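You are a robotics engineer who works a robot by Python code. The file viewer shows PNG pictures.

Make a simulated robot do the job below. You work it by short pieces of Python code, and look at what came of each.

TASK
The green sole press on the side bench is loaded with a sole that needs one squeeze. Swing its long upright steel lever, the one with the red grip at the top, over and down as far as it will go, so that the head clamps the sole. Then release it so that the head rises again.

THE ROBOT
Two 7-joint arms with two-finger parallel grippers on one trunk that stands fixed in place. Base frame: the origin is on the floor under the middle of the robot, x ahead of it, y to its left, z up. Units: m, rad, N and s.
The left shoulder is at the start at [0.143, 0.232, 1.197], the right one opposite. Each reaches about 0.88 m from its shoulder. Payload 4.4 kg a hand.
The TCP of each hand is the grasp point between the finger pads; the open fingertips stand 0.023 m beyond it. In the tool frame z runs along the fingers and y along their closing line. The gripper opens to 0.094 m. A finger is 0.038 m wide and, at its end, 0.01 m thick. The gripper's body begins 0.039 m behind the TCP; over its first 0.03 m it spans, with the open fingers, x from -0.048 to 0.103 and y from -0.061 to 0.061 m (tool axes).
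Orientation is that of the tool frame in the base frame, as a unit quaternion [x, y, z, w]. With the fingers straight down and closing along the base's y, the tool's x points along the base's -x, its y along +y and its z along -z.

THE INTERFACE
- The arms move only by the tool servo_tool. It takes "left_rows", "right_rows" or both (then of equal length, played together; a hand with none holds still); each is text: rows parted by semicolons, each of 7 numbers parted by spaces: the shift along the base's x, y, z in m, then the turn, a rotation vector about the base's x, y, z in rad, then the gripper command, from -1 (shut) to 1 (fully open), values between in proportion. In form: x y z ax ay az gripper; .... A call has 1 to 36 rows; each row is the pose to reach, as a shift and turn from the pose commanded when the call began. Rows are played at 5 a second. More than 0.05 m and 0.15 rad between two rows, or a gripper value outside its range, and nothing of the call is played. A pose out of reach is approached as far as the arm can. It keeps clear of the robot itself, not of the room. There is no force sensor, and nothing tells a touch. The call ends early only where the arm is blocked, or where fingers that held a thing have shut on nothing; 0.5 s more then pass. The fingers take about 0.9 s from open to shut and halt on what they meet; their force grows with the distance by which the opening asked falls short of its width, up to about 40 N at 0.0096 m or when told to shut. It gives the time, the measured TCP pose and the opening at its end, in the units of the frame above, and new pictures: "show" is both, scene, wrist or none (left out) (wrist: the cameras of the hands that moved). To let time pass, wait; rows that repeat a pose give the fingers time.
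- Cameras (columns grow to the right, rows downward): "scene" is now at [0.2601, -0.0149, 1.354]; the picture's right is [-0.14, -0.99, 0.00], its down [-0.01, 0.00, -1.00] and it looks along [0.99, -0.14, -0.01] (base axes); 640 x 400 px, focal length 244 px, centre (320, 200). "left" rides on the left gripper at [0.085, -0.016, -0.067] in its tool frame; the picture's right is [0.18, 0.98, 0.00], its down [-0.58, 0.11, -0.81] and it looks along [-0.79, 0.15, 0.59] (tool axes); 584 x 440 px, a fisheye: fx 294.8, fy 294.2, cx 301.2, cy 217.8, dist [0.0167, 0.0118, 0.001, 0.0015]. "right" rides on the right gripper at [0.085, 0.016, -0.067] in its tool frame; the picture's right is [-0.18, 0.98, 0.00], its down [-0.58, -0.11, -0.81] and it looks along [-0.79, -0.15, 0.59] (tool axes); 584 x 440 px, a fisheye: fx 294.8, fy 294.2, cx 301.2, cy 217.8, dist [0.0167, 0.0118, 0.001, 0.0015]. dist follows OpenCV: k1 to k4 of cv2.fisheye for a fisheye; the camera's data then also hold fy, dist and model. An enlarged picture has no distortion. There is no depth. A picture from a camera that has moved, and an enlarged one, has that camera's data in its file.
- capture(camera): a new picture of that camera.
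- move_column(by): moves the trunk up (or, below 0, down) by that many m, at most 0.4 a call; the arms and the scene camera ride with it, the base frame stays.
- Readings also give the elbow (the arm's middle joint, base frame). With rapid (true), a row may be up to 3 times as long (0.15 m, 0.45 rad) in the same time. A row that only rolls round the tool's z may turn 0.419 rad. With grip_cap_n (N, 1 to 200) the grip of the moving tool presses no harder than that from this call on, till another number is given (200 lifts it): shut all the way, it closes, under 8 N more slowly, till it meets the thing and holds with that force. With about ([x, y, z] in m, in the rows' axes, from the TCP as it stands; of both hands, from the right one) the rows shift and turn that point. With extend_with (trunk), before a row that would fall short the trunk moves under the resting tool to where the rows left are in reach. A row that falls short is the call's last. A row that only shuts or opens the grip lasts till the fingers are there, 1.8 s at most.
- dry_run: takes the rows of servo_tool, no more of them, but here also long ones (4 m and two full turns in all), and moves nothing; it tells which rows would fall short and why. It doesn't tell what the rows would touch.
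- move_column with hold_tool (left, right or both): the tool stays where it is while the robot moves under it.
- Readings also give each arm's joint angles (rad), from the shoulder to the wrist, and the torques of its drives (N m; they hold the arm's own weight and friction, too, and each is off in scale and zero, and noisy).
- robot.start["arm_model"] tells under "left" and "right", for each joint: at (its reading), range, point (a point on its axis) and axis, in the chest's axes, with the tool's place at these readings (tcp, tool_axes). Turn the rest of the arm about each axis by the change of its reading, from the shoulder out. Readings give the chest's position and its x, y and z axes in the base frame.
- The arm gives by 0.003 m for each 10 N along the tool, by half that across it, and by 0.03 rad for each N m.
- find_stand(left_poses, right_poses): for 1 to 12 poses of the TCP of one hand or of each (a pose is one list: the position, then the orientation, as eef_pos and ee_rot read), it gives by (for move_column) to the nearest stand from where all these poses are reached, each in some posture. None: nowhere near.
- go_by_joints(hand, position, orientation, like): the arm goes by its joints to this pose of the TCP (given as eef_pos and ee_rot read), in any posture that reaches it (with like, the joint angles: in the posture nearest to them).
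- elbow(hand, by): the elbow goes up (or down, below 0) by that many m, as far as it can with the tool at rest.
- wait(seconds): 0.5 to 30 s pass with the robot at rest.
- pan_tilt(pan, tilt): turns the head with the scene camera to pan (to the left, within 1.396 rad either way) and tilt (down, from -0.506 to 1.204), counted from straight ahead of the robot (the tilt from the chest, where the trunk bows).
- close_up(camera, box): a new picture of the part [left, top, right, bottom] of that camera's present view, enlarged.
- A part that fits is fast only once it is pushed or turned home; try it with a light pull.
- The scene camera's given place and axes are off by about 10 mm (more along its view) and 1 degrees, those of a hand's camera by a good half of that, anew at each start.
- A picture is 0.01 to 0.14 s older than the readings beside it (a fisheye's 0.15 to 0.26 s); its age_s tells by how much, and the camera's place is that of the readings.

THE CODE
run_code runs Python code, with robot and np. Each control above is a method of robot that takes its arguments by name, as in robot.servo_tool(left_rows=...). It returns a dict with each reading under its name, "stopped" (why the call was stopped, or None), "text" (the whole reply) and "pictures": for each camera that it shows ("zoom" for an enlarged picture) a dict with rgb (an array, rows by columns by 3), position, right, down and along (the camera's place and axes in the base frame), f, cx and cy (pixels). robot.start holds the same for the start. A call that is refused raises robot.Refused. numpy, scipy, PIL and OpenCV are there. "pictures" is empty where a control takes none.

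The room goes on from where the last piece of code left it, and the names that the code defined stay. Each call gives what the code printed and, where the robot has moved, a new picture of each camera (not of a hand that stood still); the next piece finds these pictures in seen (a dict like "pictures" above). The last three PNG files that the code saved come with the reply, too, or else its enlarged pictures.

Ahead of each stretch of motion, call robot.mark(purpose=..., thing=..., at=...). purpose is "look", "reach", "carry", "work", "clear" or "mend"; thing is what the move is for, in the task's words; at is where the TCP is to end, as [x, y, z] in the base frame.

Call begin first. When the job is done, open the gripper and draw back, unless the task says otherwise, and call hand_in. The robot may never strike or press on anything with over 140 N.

Request:
begin()

```text
The code runs in /workdir/runs/start0.
t: 0.0
left_eef_pos: [0.3719, 0.1106, 1.5111]
left_ee_rot: [-0.001, 1.0, 0.0, -0.001]
left_gripper_width: 0.0941
left_joint angles: [2.955, 1.143, -1.511, 1.623, 2.641, -2.011, 1.339]
left_joint torques: [10.99, -1.99, 4.23, -6.81, 0.0, -0.05, -0.01]
left_elbow: [0.2866, 0.3971, 1.4989]
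right_eef_pos: [0.4163, -0.1933, 1.4525]
right_ee_rot: [0.0, 1.0, 0.0, 0.0]
right_gripper_width: 0.0938
right_joint angles: [2.8, 1.36, -1.485, 1.789, -0.639, 2.011, -1.923]
right_joint torques: [12.74, -5.17, 4.97, -6.75, -0.13, 0.1, -0.05]
right_elbow: [0.2954, -0.4685, 1.4431]
trunk travel left (down, up): [-0.172, 0.216]
chest position: [0.1075, 0.0001, 1.1641]
chest axes: [[0.9548, 0.0004, -0.2971], [-0.0004, 1.0, 0.0], [0.2971, 0.0001, 0.9548]]
head pan, tilt: [-0.143, 0.014]
at 0 s; pictures: scene, right, left
```

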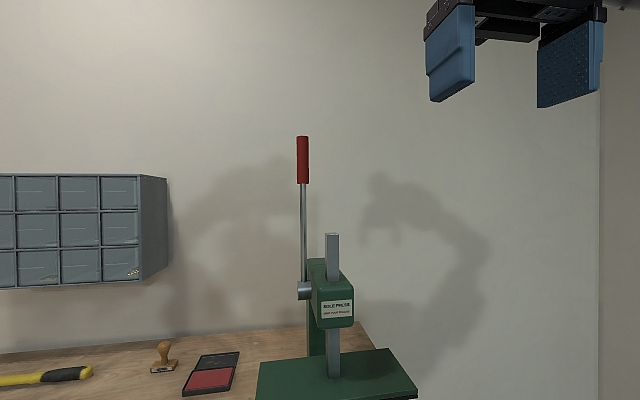

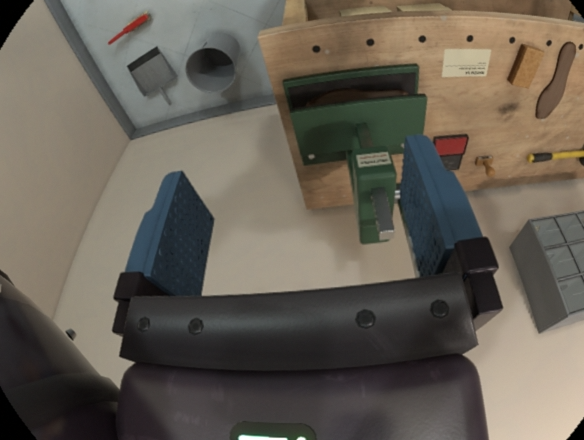

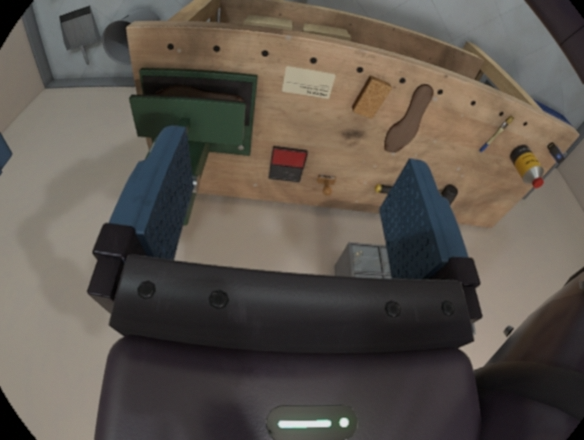

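```python
import json
s=robot.start
for k,v in s.items():
    if k not in('pictures','text'): print(k,v)
for c,p in s['pictures'].items():
    print(c,{k:v for k,v in p.items() if k!='rgb'})
z=robot.close_up(camera='scene',box=[220,120,440,400])
print({k:v for k,v in z['pictures']['zoom'].items() if k!='rgb'}, z['pictures']['zoom']['rgb'].shape)
```

```text
stopped None
t 0.0
left_eef_pos [0.3719, 0.1106, 1.5111]
left_ee_rot [-0.001, 1.0, 0.0, -0.001]
left_gripper_width 0.0941
left_joint angles [2.955, 1.143, -1.511, 1.623, 2.641, -2.011, 1.339]
left_joint torques [10.99, -1.99, 4.23, -6.81, 0.0, -0.05, -0.01]
left_elbow [0.2866, 0.3971, 1.4989]
right_eef_pos [0.4163, -0.1933, 1.4525]
right_ee_rot [0.0, 1.0, 0.0, 0.0]
right_gripper_width 0.0938
right_joint angles [2.8, 1.36, -1.485, 1.789, -0.639, 2.011, -1.923]
right_joint torques [12.74, -5.17, 4.97, -6.75, -0.13, 0.1, -0.05]
right_elbow [0.2954, -0.4685, 1.4431]
trunk travel left (down, up) [-0.172, 0.216]
chest position [0.1075, 0.0001, 1.1641]
chest axes [[0.9548, 0.0004, -0.2971], [-0.0004, 1.0, 0.0], [0.2971, 0.0001, 0.9548]]
head pan, tilt [-0.143, 0.014]
arm_model {'left': {'at': [2.95414, 1.14267, -1.51058, 1.62281, 2.63999, -2.0101, 1.33797], 'range': [[-1.15192, 2.96706], [-0.40143, 2.56563], [-2.56563, 2.56563], [0.03491, 2.51327], [-2.86234, 2.86234], [-2.00713, 2.00713], [-3.00197, 3.00197]], 'point': [[0.02, 0.1708, 0.0], [0.0241, 0.232, 0.0414], [0.038, 0.2904, 0.1363], [0.073, 0.3996, 0.3741], [0.0852, 0.3173, 0.4536], [0.1024, 0.1104, 0.5638], [0.1187, 0.1104, 0.5113]], 'axis': [[0.0, -0.9553, -0.2955], [-0.9825, -0.0551, 0.178], [-0.124, -0.5199, -0.8452], [0.9891, 0.0037, -0.1474], [-0.0732, 0.8801, -0.4691], [-0.9288, -0.2315, -0.2894], [-0.2977, 0.0009, 0.9547]], 'slides': [False, False, False, False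, False, False, False], 'tcp': [0.1506, 0.1103, 0.4092], 'tool_axes': [[-0.9547, -0.0007, -0.2977], [-0.0004, 1.0, -0.001], [0.2977, -0.0009, -0.9547]]}, 'right': {'at': [2.79898, 1.35979, -1.48597, 1.78844, -0.63897, 2.00992, -1.92318], 'range': [[-1.15192, 2.96706], [-0.40143, 2.56563], [-2.56563, 2.56563], [0.03491, 2.51327], [-2.86234, 2.86234], [-2.00713, 2.00713], [-3.00197, 3.00197]], 'point': [[0.02, -0.1708, 0.0], [0.0273, -0.2322, 0.0405], [0.0458, -0.3105, 0.1189], [0.0956, -0.4706, 0.3229], [0.1211, -0.3933, 0.4042], [0.1614, -0.1936, 0.5214], [0.1778, -0.1936, 0.4689]], 'axis': [[0.0, -0.9553, 0.2955], [0.9419, -0.0993, -0.3209], [0.1643, -0.6971, 0.6979], [-0.9633, 0.0387, 0.2655], [0.1716, 0.8496, 0.4988], [-0.8963, 0.3448, -0.279], [0.2972, 0.0001, -0.9548]], 'slides': [False, False, False, False, False, False, False], 'tcp': [0.2096, -0.1936, 0.3668], 'tool_axes': [[-0.9548, -0.0004, -0.2972], [-0.0004, 1.0, -0.0001], [0.2972, 0.0001, -0.9548]]}}
scene {'position': array([ 0.2601, -0.0149,  1.354 ]), 'right': array([-0.1417, -0.9899,  0.    ]), 'down': array([-0.0137,  0.002 , -0.9999]), 'along': array([ 0.9898, -0.1417, -0.0139]), 'f': 243.6, 'cx': 320.0, 'cy': 200.0, 'age_s': 0.031}
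right {'position': array([ 0.3321, -0.1769,  1.5204]), 'right': array([1.827e-01, 9.832e-01, 8.000e-04]), 'down': array([ 0.5814, -0.1087,  0.8063]), 'along': array([ 0.7928, -0.1469, -0.5915]), 'f': 294.8, 'cx': 301.2, 'cy': 217.8, 'fy': 294.2, 'dist': array([0.0167, 0.0118, 0.001 , 0.0015]), 'model': 'fisheye', 'age_s': 0.19}
left {'position': array([0.2865, 0.0943, 1.5792]), 'right': array([-0.1844,  0.9828, -0.0015]), 'down': array([0.5803, 0.1101, 0.8069]), 'along': array([ 0.7932,  0.1479, -0.5907]), 'f': 294.8, 'cx': 301.2, 'cy': 217.8, 'fy': 294.2, 'dist': array([0.0167, 0.0118, 0.001 , 0.0015]), 'model': 'fisheye', 'age_s': 0.189}
{'position': array([ 0.2601, -0.0149,  1.354 ]), 'right': array([-0.1417, -0.9899,  0.    ]), 'down': array([-0.0137,  0.002 , -0.9999]), 'along': array([ 0.9898, -0.1417, -0.0139]), 'f': 348.0, 'cx': 305.7, 'cy': 114.3, 'age_s': 0.031} (400, 640, 3)
at 0 s; pictures: 002_zoom.png
```

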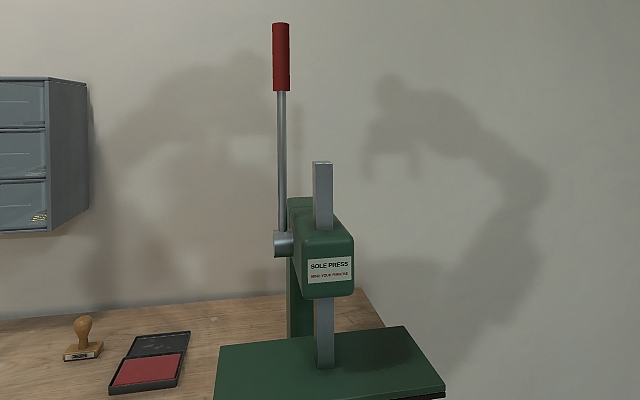

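```python
from PIL import Image
import cv2
def save(p,name,scale=1):
    im=Image.fromarray(p['rgb'])
    if scale!=1: im=im.resize((int(im.width*scale),int(im.height*scale)),Image.LANCZOS)
    im.save(name)
def meta(p): return {k:v for k,v in p.items() if k!='rgb'}
P={}
P['s0']=s['pictures']['scene'];P['r0']=s['pictures']['right'];P['l0']=s['pictures']['left']
P['s0hub']=robot.close_up(camera='scene',box=[240,225,400,335])['pictures']['zoom']
P['r0z']=robot.close_up(camera='right',box=[270,50,470,260])['pictures']['zoom']
P['l0z']=robot.close_up(camera='left',box=[100,40,300,240])['pictures']['zoom']
for k in ['s0hub','r0z','l0z']:
    save(P[k],k+'.png',2); print(k,meta(P[k]))
```

```text
s0hub {'position': array([ 0.2601, -0.0149,  1.354 ]), 'right': array([-0.1417, -0.9899,  0.    ]), 'down': array([-0.0137,  0.002 , -0.9999]), 'along': array([ 0.9898, -0.1417, -0.0139]), 'f': 885.8, 'cx': 320.0, 'cy': -90.9, 'age_s': 0.031}
r0z {'position': array([ 0.3321, -0.1769,  1.5204]), 'right': array([1.827e-01, 9.832e-01, 8.000e-04]), 'down': array([ 0.5814, -0.1087,  0.8063]), 'along': array([ 0.7928, -0.1469, -0.5915]), 'f': 662.5, 'cx': 91.5, 'cy': 476.9, 'age_s': 0.19}
l0z {'position': array([0.2865, 0.0943, 1.5792]), 'right': array([-0.1844,  0.9828, -0.0015]), 'down': array([0.5803, 0.1101, 0.8069]), 'along': array([ 0.7932,  0.1479, -0.5907]), 'f': 631.8, 'cx': 586.4, 'cy': 523.4, 'age_s': 0.189}
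at 0 s; pictures: s0hub.png, r0z.png, l0z.png
```

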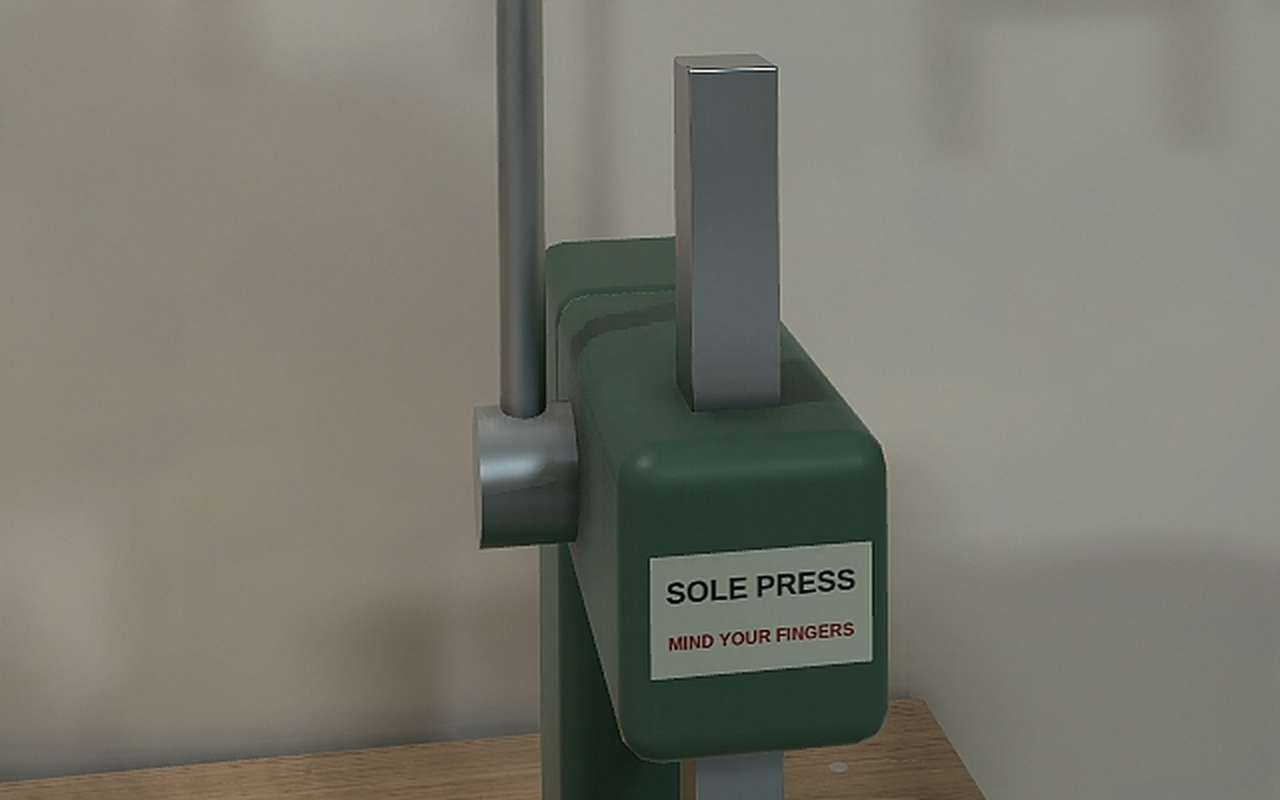

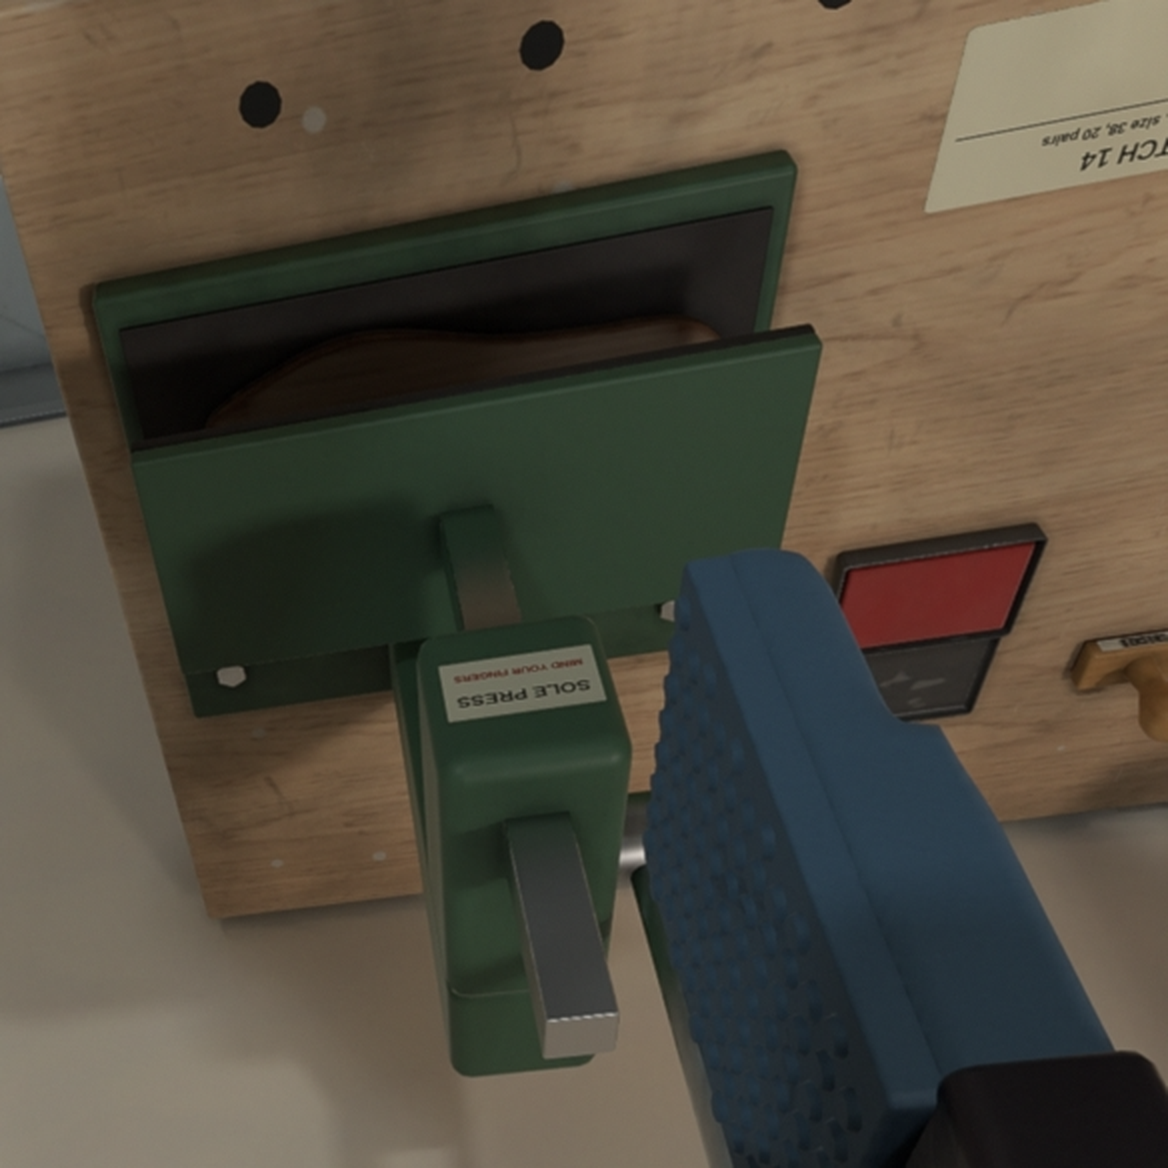

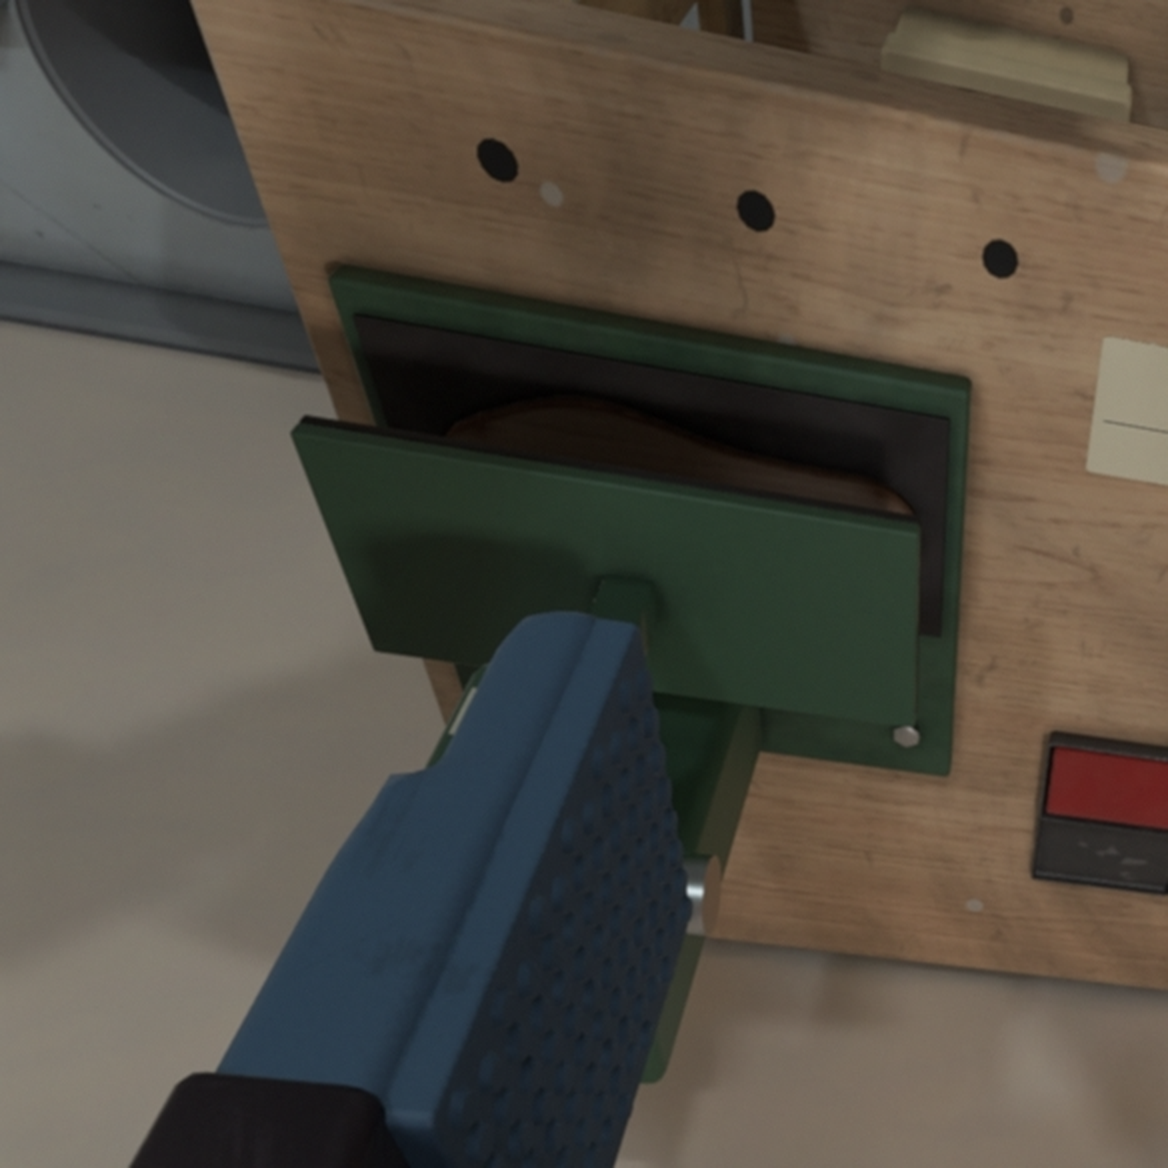

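```python
robot.mark(purpose='look',thing='sole press',at=s['right_eef_pos'])
r=robot.pan_tilt(pan=-0.143,tilt=0.36)
print(r['text'])
P['s1']=r['pictures']['scene'];print(meta(P['s1']))
P['s1z']=robot.close_up(camera='scene',box=[200,210,470,380])['pictures']['zoom']
P['s1g']=robot.close_up(camera='scene',box=[230,20,380,120])['pictures']['zoom']
for k in ['s1z','s1g']:
    save(P[k],k+'.png',2); print(k,meta(P[k]))
```

```text
t: 1.2
left_eef_pos: [0.3719, 0.1105, 1.5111]
left_ee_rot: [0.0, 1.0, 0.0, -0.001]
left_gripper_width: 0.0941
left_joint angles: [2.955, 1.143, -1.511, 1.623, 2.641, -2.011, 1.339]
left_joint torques: [11.0, -2.06, 4.23, -6.8, 0.0, -0.05, 0.01]
left_elbow: [0.2866, 0.3971, 1.4989]
right_eef_pos: [0.4162, -0.1935, 1.4525]
right_ee_rot: [0.0, 1.0, 0.0, 0.0]
right_gripper_width: 0.0938
right_joint angles: [2.8, 1.36, -1.485, 1.789, -0.639, 2.011, -1.923]
right_joint torques: [12.65, -5.09, 5.04, -6.79, -0.08, 0.1, -0.05]
right_elbow: [0.296, -0.4692, 1.4468]
trunk travel left (down, up): [-0.172, 0.216]
chest position: [0.1075, 0.0001, 1.1641]
chest axes: [[0.9548, 0.0, -0.2971], [0.0, 1.0, 0.0], [0.2971, 0.0, 0.9548]]
head pan, tilt: [-0.143, 0.358]
{'position': array([ 0.2618, -0.0152,  1.3171]), 'right': array([-0.1421, -0.9898,  0.    ]), 'down': array([-0.3471,  0.0498, -0.9365]), 'along': array([ 0.927 , -0.1331, -0.3507]), 'f': 243.6, 'cx': 320.0, 'cy': 200.0, 'age_s': 0.03}
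s1z {'position': array([ 0.2618, -0.0152,  1.3171]), 'right': array([-0.1421, -0.9898,  0.    ]), 'down': array([-0.3471,  0.0498, -0.9365]), 'along': array([ 0.927 , -0.1331, -0.3507]), 'f': 573.2, 'cx': 284.7, 'cy': -23.5, 'age_s': 0.03}
s1g {'position': array([ 0.2618, -0.0152,  1.3171]), 'right': array([-0.1421, -0.9898,  0.    ]), 'down': array([-0.3471,  0.0498, -0.9365]), 'along': array([ 0.927 , -0.1331, -0.3507]), 'f': 974.4, 'cx': 380.0, 'cy': 720.0, 'age_s': 0.03}
at 1 s; pictures: scene, s1z.png, s1g.png
```

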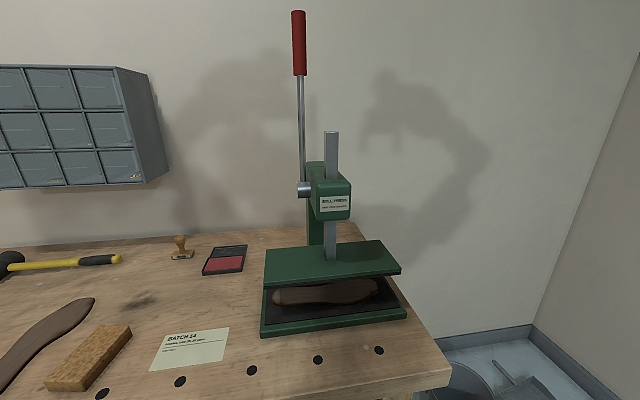

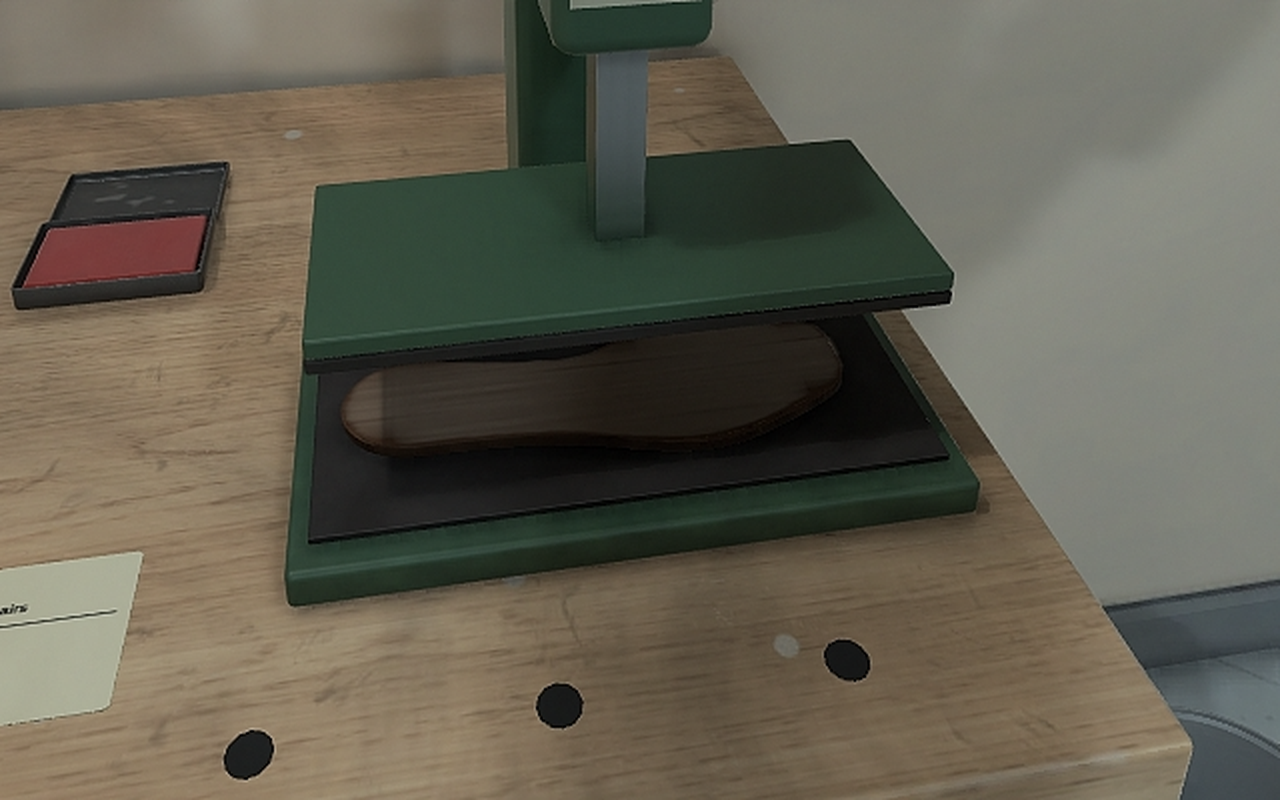

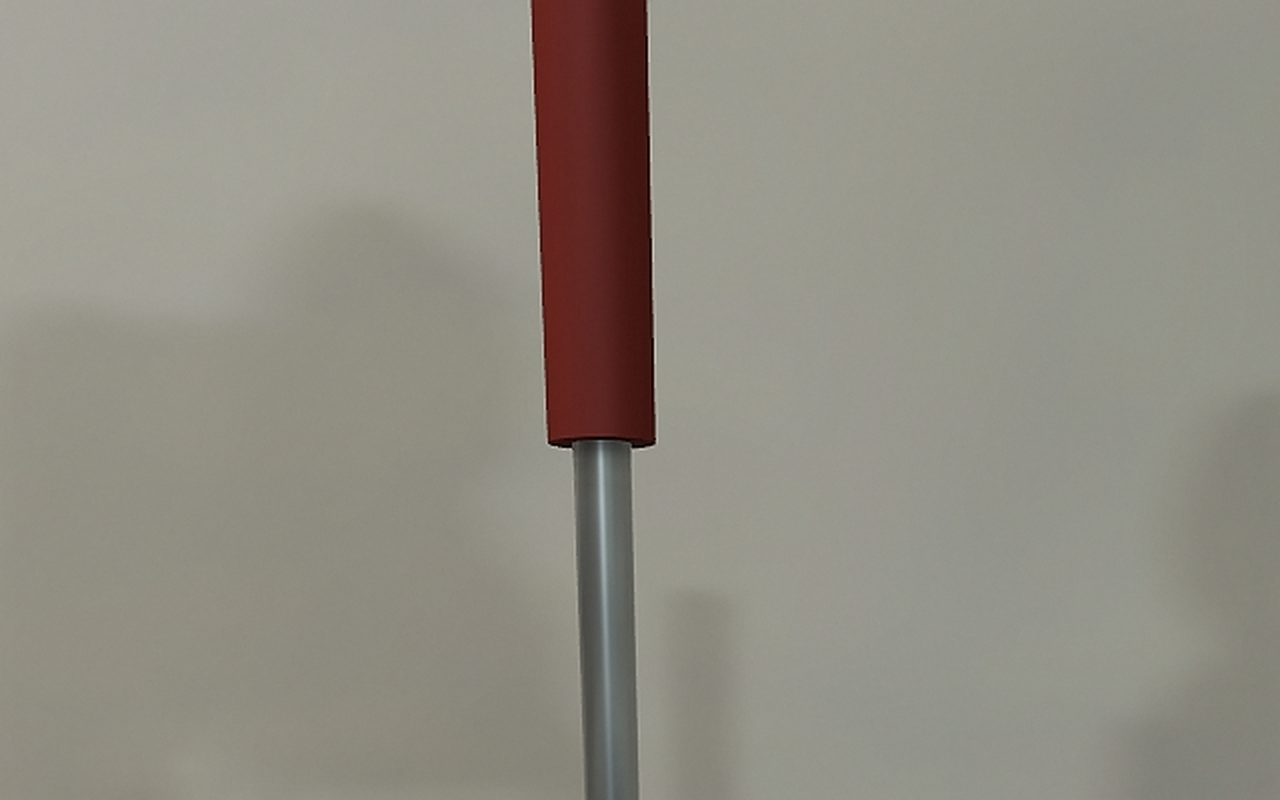

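```python
from scipy.spatial.transform import Rotation as R
from scipy.optimize import least_squares
def ray(p,u,v):
    if p.get('model')=='fisheye':
        K=np.array([[p['f'],0,p['cx']],[0,p['fy'],p['cy']],[0,0,1]])
        x,y=cv2.fisheye.undistortPoints(np.array([[[u,v]]],float),K,np.array(p['dist']))[0,0]
    else:
        x=(u-p['cx'])/p['f'];y=(v-p['cy'])/p['f']
    d=x*p['right']+y*p['down']+p['along'];return np.array(p['position']),d/np.linalg.norm(d)
def tri(rs):
    A=np.zeros((3,3));b=np.zeros(3)
    for o,d in rs:
        M=np.eye(3)-np.outer(d,d);A+=M;b+=M@o
    X=np.linalg.solve(A,b)
    return X,[round(float(np.linalg.norm(np.cross(X-o,d))),4) for o,d in rs]
F={
'hole1':{'s1z':(847,660),'r0z':(260,104),'l0z':(497,160)},
'hole2':{'s1z':(559,705),'r0z':(541,45),'l0z':(756,211)},
'hole3':{'s1z':(249,754),'l0z':(1000,258)},
'spot':{'s1z':(786,646),'r0z':(314,120),'l0z':(552,194)},
'spot2':{'s1z':(293,134),'l0z':(974,905)},
'spot3':{'s1z':(679,90),'r0z':(277,862),'s0hub':(838,767)},
'pFL':{'s1z':(304,343),'r0z':(822,345),'l0z':(919,530)},
'pFR':{'s1z':(953,274),'r0z':(133,463),'l0z':(292,433)},
'pBL':{'s1z':(316,186),'l0z':(915,724)},
'pBR':{'s1z':(851,140),'r0z':(186,675),'l0z':(374,650)},
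'mFL':{'s1z':(309,541),'r0z':(773,208),'l0z':(949,419)},
'mFR':{'s1z':(948,456),'r0z':(121,329),'l0z':(355,315)},
'ramL':{'s0hub':(691,70),'r0z':(617,1016)},
'ramR':{'s0hub':(777,67),'r0z':(549,1020)},
'lTL':{'s0hub':(650,559),'r0z':(606,700)},
'lTR':{'s0hub':(871,541),'r0z':(447,722)},
'lBR':{'s0hub':(872,660),'r0z':(438,666)},
'lBL':{'s0hub':(651,680),'r0z':(591,645)},
'hubface':{'s0hub':(477,477),'l0z':(712,895)},
}
np.set_printoptions(precision=4,suppress=True)
X0={}
for n,o in F.items():
    X,e=tri([ray(P[k],u/2,v/2) for k,(u,v) in o.items()]);X0[n]=X;print(n,X,e)
P['s1hub']=robot.close_up(camera='scene',box=[260,155,367,222])['pictures']['zoom']
P['s1top']=robot.close_up(camera='scene',box=[235,2,365,84])['pictures']['zoom']
for k in ['s1hub','s1top']:
    save(P[k],k+'.png',2); print(k,meta(P[k]))
```

```text
hole1 [ 0.5878 -0.1856  0.8656] [0.0055, 0.0035, 0.0024]
hole2 [ 0.5871 -0.0627  0.8649] [0.0054, 0.0035, 0.0021]
hole3 [0.5752 0.0605 0.8839] [0.0016, 0.0016]
spot [ 0.5989 -0.1625  0.8643] [0.0055, 0.0034, 0.0025]
spot2 [1.057  0.0795 0.8826] [0.0053, 0.0053]
spot3 [ 1.1254 -0.2415  0.8573] [0.0065, 0.0093, 0.0044]
pFL [0.6689 0.0348 0.9907] [0.0052, 0.0041, 0.003]
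pFR [ 0.6725 -0.2587  0.9914] [0.0062, 0.0039, 0.0028]
pBL [0.778  0.0382 1.0039] [0.0025, 0.0025]
pBR [ 0.7968 -0.2578  0.9924] [0.0063, 0.0035, 0.0038]
mFL [0.6626 0.0398 0.8886] [0.0056, 0.0036, 0.0023]
mFR [ 0.6651 -0.2651  0.8898] [0.0063, 0.0042, 0.0025]
ramL [ 0.7228 -0.0983  1.2779] [0.0043, 0.0043]
ramR [ 0.7195 -0.1209  1.2788] [0.0042, 0.0042]
lTL [ 0.6921 -0.0827  1.1613] [0.0042, 0.0042]
lTR [ 0.6925 -0.1399  1.1619] [0.0047, 0.0047]
lBR [ 0.6918 -0.1399  1.132 ] [0.0046, 0.0046]
lBL [ 0.6922 -0.0828  1.131 ] [0.004, 0.004]
hubface [ 0.7716 -0.0417  1.1569] [0.0014, 0.0014]
s1hub {'position': array([ 0.2618, -0.0152,  1.3171]), 'right': array([-0.1421, -0.9898,  0.    ]), 'down': array([-0.3471,  0.0498, -0.9365]), 'along': array([ 0.927 , -0.1331, -0.3507]), 'f': 1454.3, 'cx': 358.8, 'cy': 268.7, 'age_s': 0.03}
s1top {'position': array([ 0.2618, -0.0152,  1.3171]), 'right': array([-0.1421, -0.9898,  0.    ]), 'down': array([-0.3471,  0.0498, -0.9365]), 'along': array([ 0.927 , -0.1331, -0.3507]), 'f': 1188.3, 'cx': 417.6, 'cy': 965.9, 'age_s': 0.03}
at 1 s; pictures: s1hub.png, s1top.png
```

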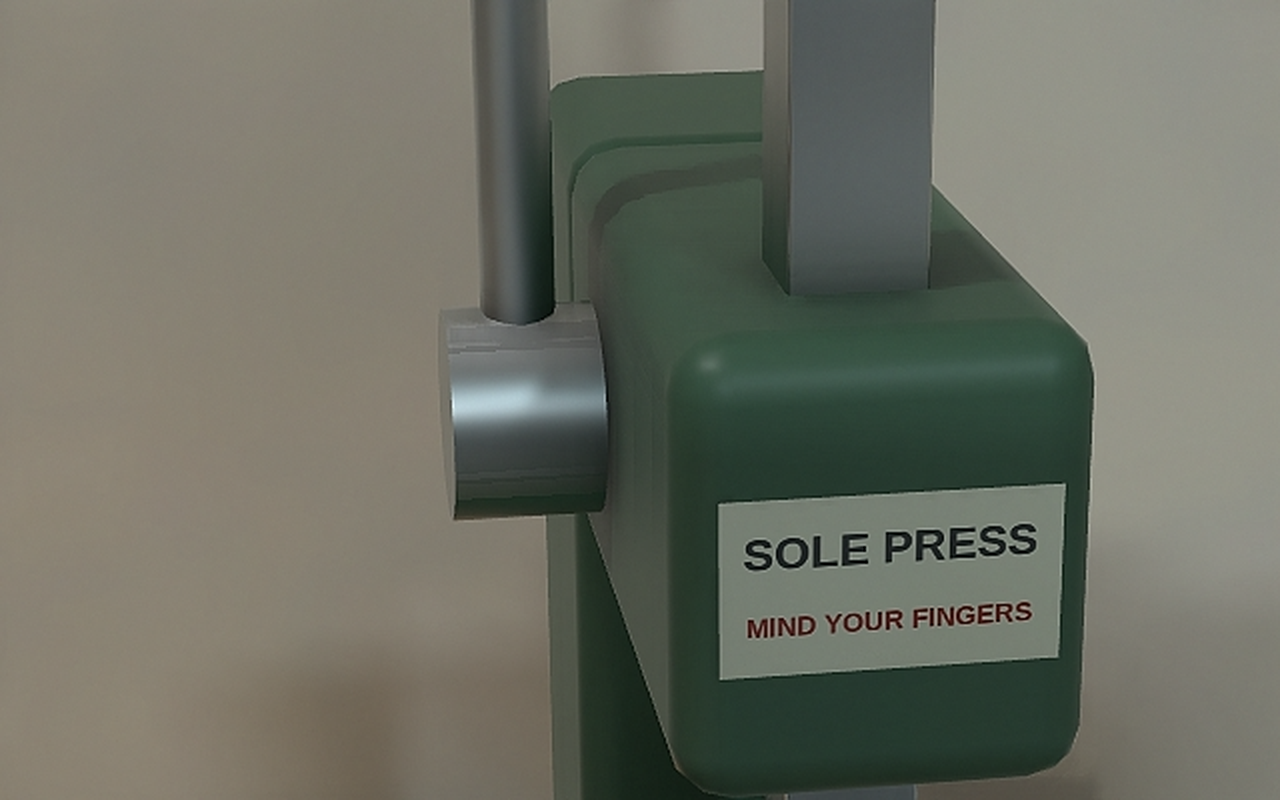

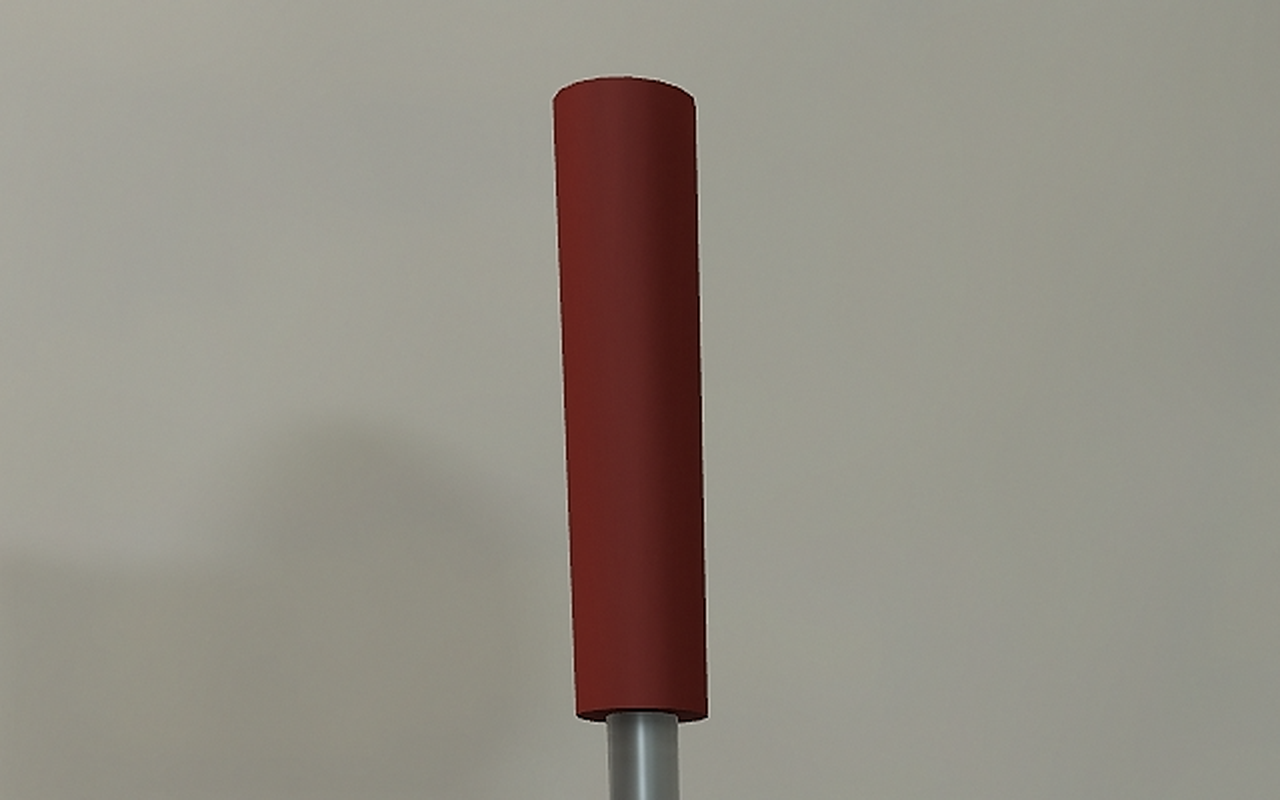

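```python
F['lTL']['s1hub']=(718,504);F['lTR']['s1hub']=(1065,483);F['lBR']['s1hub']=(1058,657);F['lBL']['s1hub']=(720,680)
F['hubface']['s1hub']=(447,414)
camof={k:{'s':'scene','r':'right','l':'left'}[k[0]] for k in P}
def corr(p,c):
    Rm=np.array([p['right'],p['down'],p['along']]).T
    q=dict(p);q['position']=np.array(p['position'])+Rm@c[:3]
    R2=Rm@R.from_rotvec(c[3:]).as_matrix()
    q['right'],q['down'],q['along']=R2.T;return q
def proj(p,X):
    d=np.array(X)-p['position'];x,y,z=d@p['right'],d@p['down'],d@p['along']
    if p.get('model')=='fisheye':
        r=np.hypot(x,y);th=np.arctan2(r,z);k=p['dist']
        td=th*(1+k[0]*th**2+k[1]*th**4+k[2]*th**6+k[3]*th**8)
        return np.array([p['cx']+p['f']*td*x/r,p['cy']+p['fy']*td*y/r])
    return np.array([p['cx']+p['f']*x/z,p['cy']+p['f']*y/z])
cams=['scene','right','left']
def BA(F,X0):
    names=list(F)
    def unpack(x):
        C={c:x[6*i:6*i+6] for i,c in enumerate(cams)}
        X={n:x[18+3*i:21+3*i] for i,n in enumerate(names)};return C,X
    def res(x):
        C,X=unpack(x);r=[]
        Q={k:corr(P[k],C[{'s':'scene','r':'right','l':'left'}[k[0]]]) for k in set(k for o in F.values() for k in o)}
        for n,o in F.items():
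            for k,uv in o.items(): r+=list((proj(Q[k],X[n])-np.array(uv)/2)/0.8)
        r+=list(C['scene']/np.array([.006,.006,.01,.01,.01,.01]))
        for c in cams[1:]: r+=list(C[c]/np.array([.0035,.0035,.005,.006,.006,.006]))
        for g in (['hole1','hole2','hole3','spot','spot2','spot3'],['pFL','pFR','pBL','pBR'],['mFL','mFR'],['lTL','lTR'],['ramL','ramR']):
            zz=np.array([X[n][2] for n in g]);r+=list((zz-zz.mean())/0.0007)
        return np.array(r)
    x0=np.concatenate([np.zeros(18)]+[X0[n] for n in names])
    so=least_squares(res,x0,loss='soft_l1')
    C,X=unpack(so.x)
    cov=np.linalg.inv(so.jac.T@so.jac);sd=np.sqrt(np.diag(cov))
    return C,X,so,unpack(sd)
C,X,so,sd=BA(F,X0)
print(so.cost,C)
for n in X: print(n,X[n],sd[1][n])
for a,b in(('pFL','pFR'),('mFL','mFR'),('pBL','pBR'),('hole3','hole1')):
    d=X[a]-X[b];print(a,b,np.degrees(np.arctan2(-d[0],d[1])),np.linalg.norm(d))
def cyl(p,ul,ur,v,vr=None):
    o,a=ray(p,ul/2,v/2);o,b=ray(p,ur/2,(vr or v)/2)
    m=(a+b);m/=np.linalg.norm(m)
    az=abs(np.arctan2(a[1],a[0])-np.arctan2(b[1],b[0]))
    return o,m,az
qh=corr(P['s1hub'],C['scene']);qt=corr(P['s1top'],C['scene'])
for nm,q,a in(('rodbase',qh,(481,554,310)),('rodtop',qt,(607,678,720)),('gripbot',qt,(576,708,716)),('griptop',qt,(553,696,100))):
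    o,m,az=cyl(q,*a)
    t=(X['hubface'][0]-o[0])/m[0];Y=o+t*m
    print(nm,Y,az,az*np.linalg.norm((Y-o)[:2]))
```

```text
13.465241935088748 {'scene': array([ 0.0018, -0.0013, -0.0123, -0.0003,  0.0118,  0.0093]), 'right': array([-0.0003, -0.0025, -0.0086,  0.0038,  0.0056,  0.0059]), 'left': array([ 0.001 ,  0.0022, -0.0096,  0.0024,  0.0005,  0.0056])}
hole1 [ 0.5729 -0.1815  0.878 ] [0.0063 0.0041 0.0105]
hole2 [ 0.5728 -0.0603  0.8779] [0.0062 0.0034 0.0105]
hole3 [0.5725 0.0609 0.878 ] [0.0062 0.0038 0.0105]
spot [ 0.5835 -0.1587  0.8778] [0.0064 0.0039 0.0105]
spot2 [1.0622 0.0759 0.8779] [0.0151 0.0053 0.0106]
spot3 [ 1.0836 -0.2383  0.878 ] [0.0155 0.0059 0.0106]
pFL [0.6561 0.0347 1.0011] [0.0073 0.0037 0.0084]
pFR [ 0.6565 -0.255   1.0012] [0.0073 0.0049 0.0084]
pBL [0.7785 0.0357 1.0014] [0.0094 0.0039 0.0084]
pBR [ 0.7798 -0.2554  1.0014] [0.0095 0.0052 0.0084]
mFL [0.6485 0.0403 0.901 ] [0.0075 0.0038 0.0102]
mFR [ 0.6488 -0.2606  0.9011] [0.0076 0.0052 0.0102]
ramL [ 0.7062 -0.0991  1.2824] [0.0079 0.0033 0.0047]
ramR [ 0.7032 -0.1214  1.2828] [0.0079 0.0033 0.0047]
lTL [ 0.6771 -0.0822  1.1664] [0.0073 0.0032 0.0058]
lTR [ 0.6774 -0.1388  1.1664] [0.0073 0.0035 0.0058]
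lBR [ 0.6769 -0.1386  1.1364] [0.0073 0.0035 0.0062]
lBL [ 0.6771 -0.0823  1.1363] [0.0073 0.0033 0.0062]
hubface [ 0.7761 -0.0459  1.1515] [0.009  0.0034 0.0061]
pFL pFR 0.0914027754596932 0.28966308511333705
mFL mFR 0.05743788058858615 0.3008742700250653
pBL pBR 0.2598435222777989 0.291121013491771
hole3 hole1 0.07632785549897628 0.24246311693565448
rodbase [ 0.7761 -0.0598  1.1712] 0.025900107326997435 0.013659286166735176
rodtop [ 0.7761 -0.0601  1.3824] 0.026643063936096945 0.014051730572473097
gripbot [ 0.7761 -0.06    1.3831] 0.049499271134022346 0.026105999356721886
griptop [ 0.7761 -0.0602  1.4844] 0.049584083445517006 0.026151326048834966
at 1 s; pictures: none, as the robot has not moved
```

```python
st=r
hub=np.array([0.776,-0.060,1.1515]);rad=0.283
def pose(st,h='left'): return np.array(st[h+'_eef_pos']),R.from_quat(st[h+'_ee_rot'])
Rg=R.from_matrix(np.array([[0,0,1],[-1,0,0],[0,-1,0]]).T)
Rg2=R.from_matrix(np.array([[0,0,-1],[1,0,0],[0,-1,0]]).T)
def lever_pose(a,Rg=Rg):
    Q=R.from_rotvec([0,-a,0]);return hub+Q.apply([0,0,rad]),Q*Rg
def rows(poses,p0,R0):
    return '; '.join(' '.join('%.5f'%v for v in list(p-p0)+list((Rr*R0.inv()).as_rotvec())+[g]) for p,Rr,g in poses)
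p0,R0=pose(st)
for G in (Rg,Rg2):
    ps=[(lever_pose(0,G)[0]+[0,0.1,0],G,1)]+[(*lever_pose(np.radians(a),G),1) for a in range(0,131,10)]
    d=robot.dry_run(left_rows=rows(ps,p0,R0));print(d['text']);print({k:v for k,v in d.items() if k!='text'})
M=s['arm_model']['left']
def fk(q,st):
    Rc=np.array(st['chest axes']).T;pc=np.array(st['chest position'])
    Ra=np.eye(3);ta=np.zeros(3);pts=[];axs=[]
    for i in range(7):
        p=np.array(M['point'][i]);a=np.array(M['axis'][i]);a=a/np.linalg.norm(a)
        pts.append(pc+Rc@(Ra@p+ta));axs.append(Rc@Ra@a)
        Ri=R.from_rotvec(a*(q[i]-M['at'][i])).as_matrix()
        ta=ta+Ra@(p-Ri@p);Ra=Ra@Ri
    return pc+Rc@(Ra@np.array(M['tcp'])+ta),R.from_matrix(Rc@Ra@np.array(M['tool_axes']).T),np.array(pts),np.array(axs)
q0=np.array(st['left_joint angles'])
print(fk(q0,st)[0],fk(q0,st)[2])
lo,hi=np.array(M['range']).T
def ik(p,Rr,q,st):
    def f(x):
        a,b,_,_=fk(x,st);return np.concatenate([(a-p)*10,(b*Rr.inv()).as_rotvec()*2,(x-q)*0.03])
    so=least_squares(f,np.clip(q,lo+1e-3,hi-1e-3),bounds=(lo,hi));return so.x,np.linalg.norm(so.fun[:6])
for G in (Rg,Rg2):
    q=q0.copy();pre=lever_pose(0,G)[0]+[0,0.1,0];rv=(G*R0.inv()).as_rotvec()
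    for t in np.linspace(0,1,11)[1:]:
        q,e=ik(p0+(pre-p0)*t,R.from_rotvec(rv*t)*R0,q,st);print(round(t,1),q.round(2),round(e,3),fk(q,st)[2][3].round(2))
    for a in range(0,131,15):
        q,e=ik(*lever_pose(np.radians(a),G),q,st);print(a,q.round(2),round(e,3),fk(q,st)[2][3].round(2))
```

```text
every row is in reach
{'stopped': None, 'every row is in reach': '', 'pictures': {}}
left hand would fall short: row 11, 12 (row 11: joint 5, 7 at its end (1 is at the shoulder); short by 0.003 m and 0.506 rad; another posture of the arm reaches the last pose; with extend_with the robot looks for a place from which the rows are in reach)
{'stopped': None, 'left hand would fall short': 'row 11, 12 (row 11: joint 5, 7 at its end (1 is at the shoulder); short by 0.003 m and 0.506 rad; another posture of the arm reaches the last pose; with extend_with the robot looks for a place from which the rows are in reach)', 'pictures': {}}
[0.3725 0.1106 1.5102] [[0.1266 0.1709 1.1582]
 [0.1428 0.2321 1.1965]
 [0.1842 0.2905 1.283 ]
 [0.2881 0.3998 1.4997]
 [0.3233 0.3175 1.572 ]
 [0.3725 0.1106 1.6721]
 [0.3724 0.1107 1.6172]]
0.1 [ 2.88  1.14 -1.55  1.55  2.7  -1.93  1.4 ] 0.0 [0.31 0.4  1.49]
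0.2 [ 2.81  1.13 -1.59  1.48  2.77 -1.85  1.45] 0.0 [0.33 0.4  1.48]
0.3 [ 2.74  1.11 -1.61  1.41  2.84 -1.77  1.5 ] 0.0 [0.35 0.4  1.47]
0.4 [ 2.6   1.09 -1.52  1.33  2.86 -1.7   1.6 ] 0.0 [0.38 0.39 1.44]
0.5 [ 2.45  1.07 -1.4   1.26  2.86 -1.62  1.71] 0.0 [0.41 0.39 1.41]
0.6 [ 2.33  1.03 -1.29  1.19  2.86 -1.53  1.8 ] 0.0 [0.43 0.39 1.38]
0.7 [ 2.23  0.99 -1.21  1.12  2.86 -1.42  1.88] 0.0 [0.45 0.38 1.35]
0.8 [ 2.14  0.94 -1.13  1.06  2.86 -1.31  1.95] 0.0 [0.47 0.37 1.33]
0.9 [ 2.07  0.89 -1.07  1.    2.86 -1.18  2.02] 0.0 [0.49 0.36 1.31]
1.0 [ 2.02  0.83 -1.02  0.93  2.86 -1.05  2.09] 0.0 [0.5  0.35 1.29]
0 [ 2.09  0.65 -1.05  0.83  2.83 -0.96  2.09] 0.0 [0.51 0.28 1.3 ]
15 [ 2.    0.82 -1.01  1.28  2.75 -0.71  1.97] 0.0 [0.5  0.34 1.28]
30 [ 1.93  0.93 -0.97  1.61  2.64 -0.52  1.85] 0.0 [0.49 0.39 1.27]
45 [ 1.85  1.   -0.97  1.88  2.5  -0.35  1.72] 0.0 [0.48 0.42 1.25]
60 [ 1.78  1.04 -1.03  2.09  2.33 -0.19  1.58] 0.0 [0.47 0.44 1.23]
75 [ 1.72  1.06 -1.14  2.22  2.14 -0.04  1.39] 0.0 [0.46 0.45 1.21]
90 [ 1.6   1.02 -1.22  2.26  1.92  0.03  1.18] 0.0 [0.47 0.45 1.16]
105 [ 1.26  0.89 -1.03  2.19  1.86 -0.15  0.72] 0.002 [0.44 0.44 1.05]
120 [ 0.99  0.71 -0.85  2.02  1.95 -0.39  0.13] 0.001 [0.4  0.42 0.95]
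0.1 [ 2.89  1.17 -1.47  1.63  2.51 -1.87  1.16] 0.0 [0.3  0.41 1.49]
0.2 [ 2.81  1.19 -1.44  1.64  2.4  -1.71  1.  ] 0.0 [0.32 0.42 1.47]
0.3 [ 2.73  1.22 -1.41  1.65  2.33 -1.53  0.83] 0.0 [0.33 0.43 1.46]
0.4 [ 2.63  1.24 -1.38  1.65  2.28 -1.35  0.66] 0.0 [0.35 0.44 1.44]
0.5 [ 2.51  1.24 -1.33  1.63  2.27 -1.17  0.47] 0.0 [0.36 0.45 1.41]
0.6 [ 2.38  1.22 -1.27  1.59  2.3  -1.02  0.25] 0.0 [0.39 0.45 1.39]
0.7 [ 2.23  1.17 -1.17  1.51  2.36 -0.92 -0.02] 0.0 [0.42 0.44 1.36]
0.8 [ 2.08  1.07 -1.03  1.38  2.44 -0.89 -0.32] 0.0 [0.45 0.42 1.32]
0.9 [ 1.97  0.94 -0.89  1.2   2.53 -0.94 -0.63] 0.0 [0.48 0.39 1.28]
1.0 [ 1.94  0.77 -0.77  0.92  2.61 -1.1  -0.94] 0.001 [0.51 0.34 1.26]
0 [ 2.01  0.59 -0.82  0.83  2.57 -1.   -0.95] 0.0 [0.52 0.27 1.27]
15 [ 1.91  0.74 -0.79  1.28  2.47 -0.78 -1.01] 0.0 [0.51 0.33 1.25]
30 [ 1.82  0.85 -0.78  1.61  2.35 -0.61 -1.09] 0.0 [0.5  0.37 1.23]
45 [ 1.74  0.92 -0.81  1.88  2.2  -0.45 -1.18] 0.0 [0.49 0.41 1.21]
60 [ 1.67  0.98 -0.88  2.09  2.01 -0.29 -1.29] 0.0 [0.48 0.43 1.19]
75 [ 1.62  1.02 -1.02  2.22  1.74 -0.13 -1.38] 0.001 [0.47 0.44 1.18]
90 [ 1.47  0.98 -1.07  2.25  1.45 -0.09 -1.54] 0.001 [0.46 0.45 1.12]
105 [ 1.5   0.98 -1.33  2.19  1.19  0.12 -1.66] 0.001 [0.46 0.44 1.12]
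120 [ 1.5   0.92 -1.48  2.04  0.96  0.28 -1.78] 0.0 [0.47 0.43 1.11]
at 1 s; pictures: scene
```

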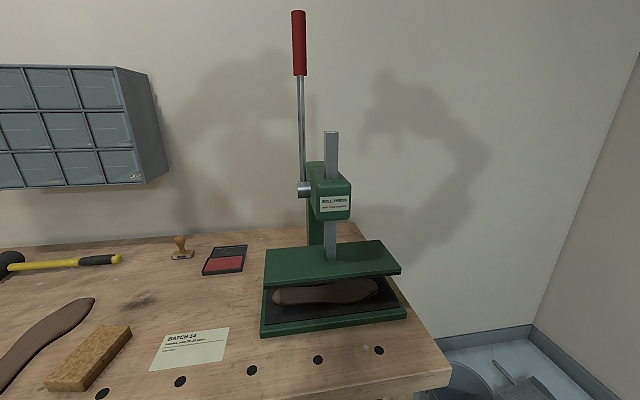

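```python
def ease(n,ramp=0.25):
    t=(np.arange(n)+0.5)/n
    v=np.minimum(1,np.minimum(t,1-t)/ramp);v=np.sin(v*np.pi/2)
    return np.cumsum(v)/v.sum()
pre=lever_pose(0)[0]+[0,0.08,0];ctl=np.array([0.75,0.13,1.44])
rv=(Rg*R0.inv()).as_rotvec()
ps=[((1-t)**2*p0+2*t*(1-t)*ctl+t*t*pre,R.from_rotvec(rv*t)*R0,1) for t in ease(19)]
txt=rows(ps,p0,R0)
d=robot.dry_run(left_rows=txt);print(d['text'])
if 'every row' in d['text']:
    robot.mark(purpose='reach',thing='red grip of the press lever',at=list(map(float,lever_pose(0)[0])))
    st=robot.servo_tool(left_rows=txt,show='both');print(st['text'])
    cp,cR=pre.copy(),Rg
    P['l1']=st['pictures']['left'];P['s2']=st['pictures']['scene'];print(meta(P['l1']),meta(P['s2']))
```

```text
every row is in reach
t: 5.6
left_eef_pos: [0.7769, 0.0194, 1.434]
left_ee_rot: [0.499, -0.501, 0.498, 0.501]
left_gripper_width: 0.0941
left_joint angles: [1.909, 0.677, -0.618, 0.897, 2.428, -1.127, 2.26]
left_joint torques: [28.93, 8.09, 6.82, 3.12, 0.68, 0.52, -0.01]
left_elbow: [0.5167, 0.3098, 1.2428]
right_eef_pos: [0.4166, -0.1935, 1.4523]
right_ee_rot: [0.0, 1.0, 0.0, 0.0]
right_gripper_width: 0.0938
right_joint angles: [2.8, 1.36, -1.485, 1.787, -0.639, 2.011, -1.922]
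right_joint torques: [13.21, -4.76, 5.3, -7.15, -0.06, 0.18, -0.01]
right_elbow: [0.2956, -0.4704, 1.4432]
left joints allow a turn about the tool's z of: [5.411, -0.873]
trunk travel left (down, up): [-0.172, 0.216]
chest position: [0.1079, 0.0001, 1.1637]
chest axes: [[0.9545, 0.0, -0.2983], [0.0, 1.0, 0.0], [0.2983, 0.0, 0.9545]]
head pan, tilt: [-0.143, 0.358]
{'position': array([0.7944, 0.0864, 1.5195]), 'right': array([-0.9825,  0.0062,  0.186 ]), 'down': array([-0.1047,  0.808 , -0.5798]), 'along': array([-0.1538, -0.5892, -0.7933]), 'f': 294.8, 'cx': 301.2, 'cy': 217.8, 'fy': 294.2, 'dist': array([0.0167, 0.0118, 0.001 , 0.0015]), 'model': 'fisheye', 'age_s': 0.178} {'position': array([ 0.2623, -0.0153,  1.3166]), 'right': array([-0.1421, -0.9898,  0.    ]), 'down': array([-0.3474,  0.0499, -0.9364]), 'along': array([ 0.9269, -0.1331, -0.351 ]), 'f': 243.6, 'cx': 320.0, 'cy': 200.0, 'age_s': 0.02}
at 6 s; pictures: scene, left
```

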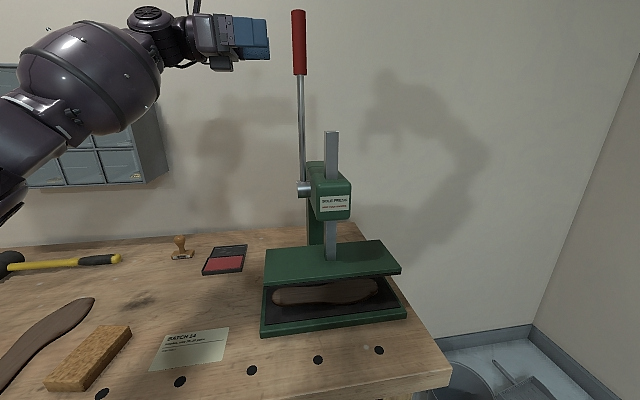

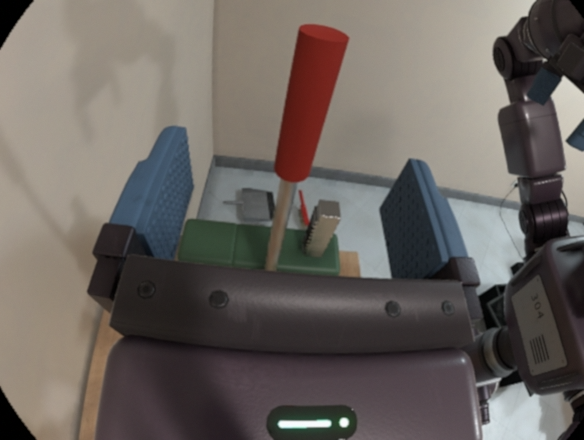

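```python
P['l1a']=robot.close_up(camera='left',box=[225,15,400,195])['pictures']['zoom']
P['l1b']=robot.close_up(camera='left',box=[250,165,365,280])['pictures']['zoom']
P['r1z']=robot.close_up(camera='right',box=[270,50,470,260])['pictures']['zoom']
for k in ['l1a','l1b']:
    save(P[k],k+'.png',2); print(k,meta(P[k]))
save(P['l1'],'l1.png',2)
```

```text
l1a {'position': array([0.7944, 0.0864, 1.5195]), 'right': array([-0.9825,  0.0062,  0.186 ]), 'down': array([-0.1047,  0.808 , -0.5798]), 'along': array([-0.1538, -0.5892, -0.7933]), 'f': 758.2, 'cx': 253.8, 'cy': 642.8, 'age_s': 0.178}
l1b {'position': array([0.7944, 0.0864, 1.5195]), 'right': array([-0.9825,  0.0062,  0.186 ]), 'down': array([-0.1047,  0.808 , -0.5798]), 'along': array([-0.1538, -0.5892, -0.7933]), 'f': 1454.0, 'cx': 259.0, 'cy': 267.5, 'age_s': 0.178}
at 6 s; pictures: l1a.png, l1b.png, l1.png
```

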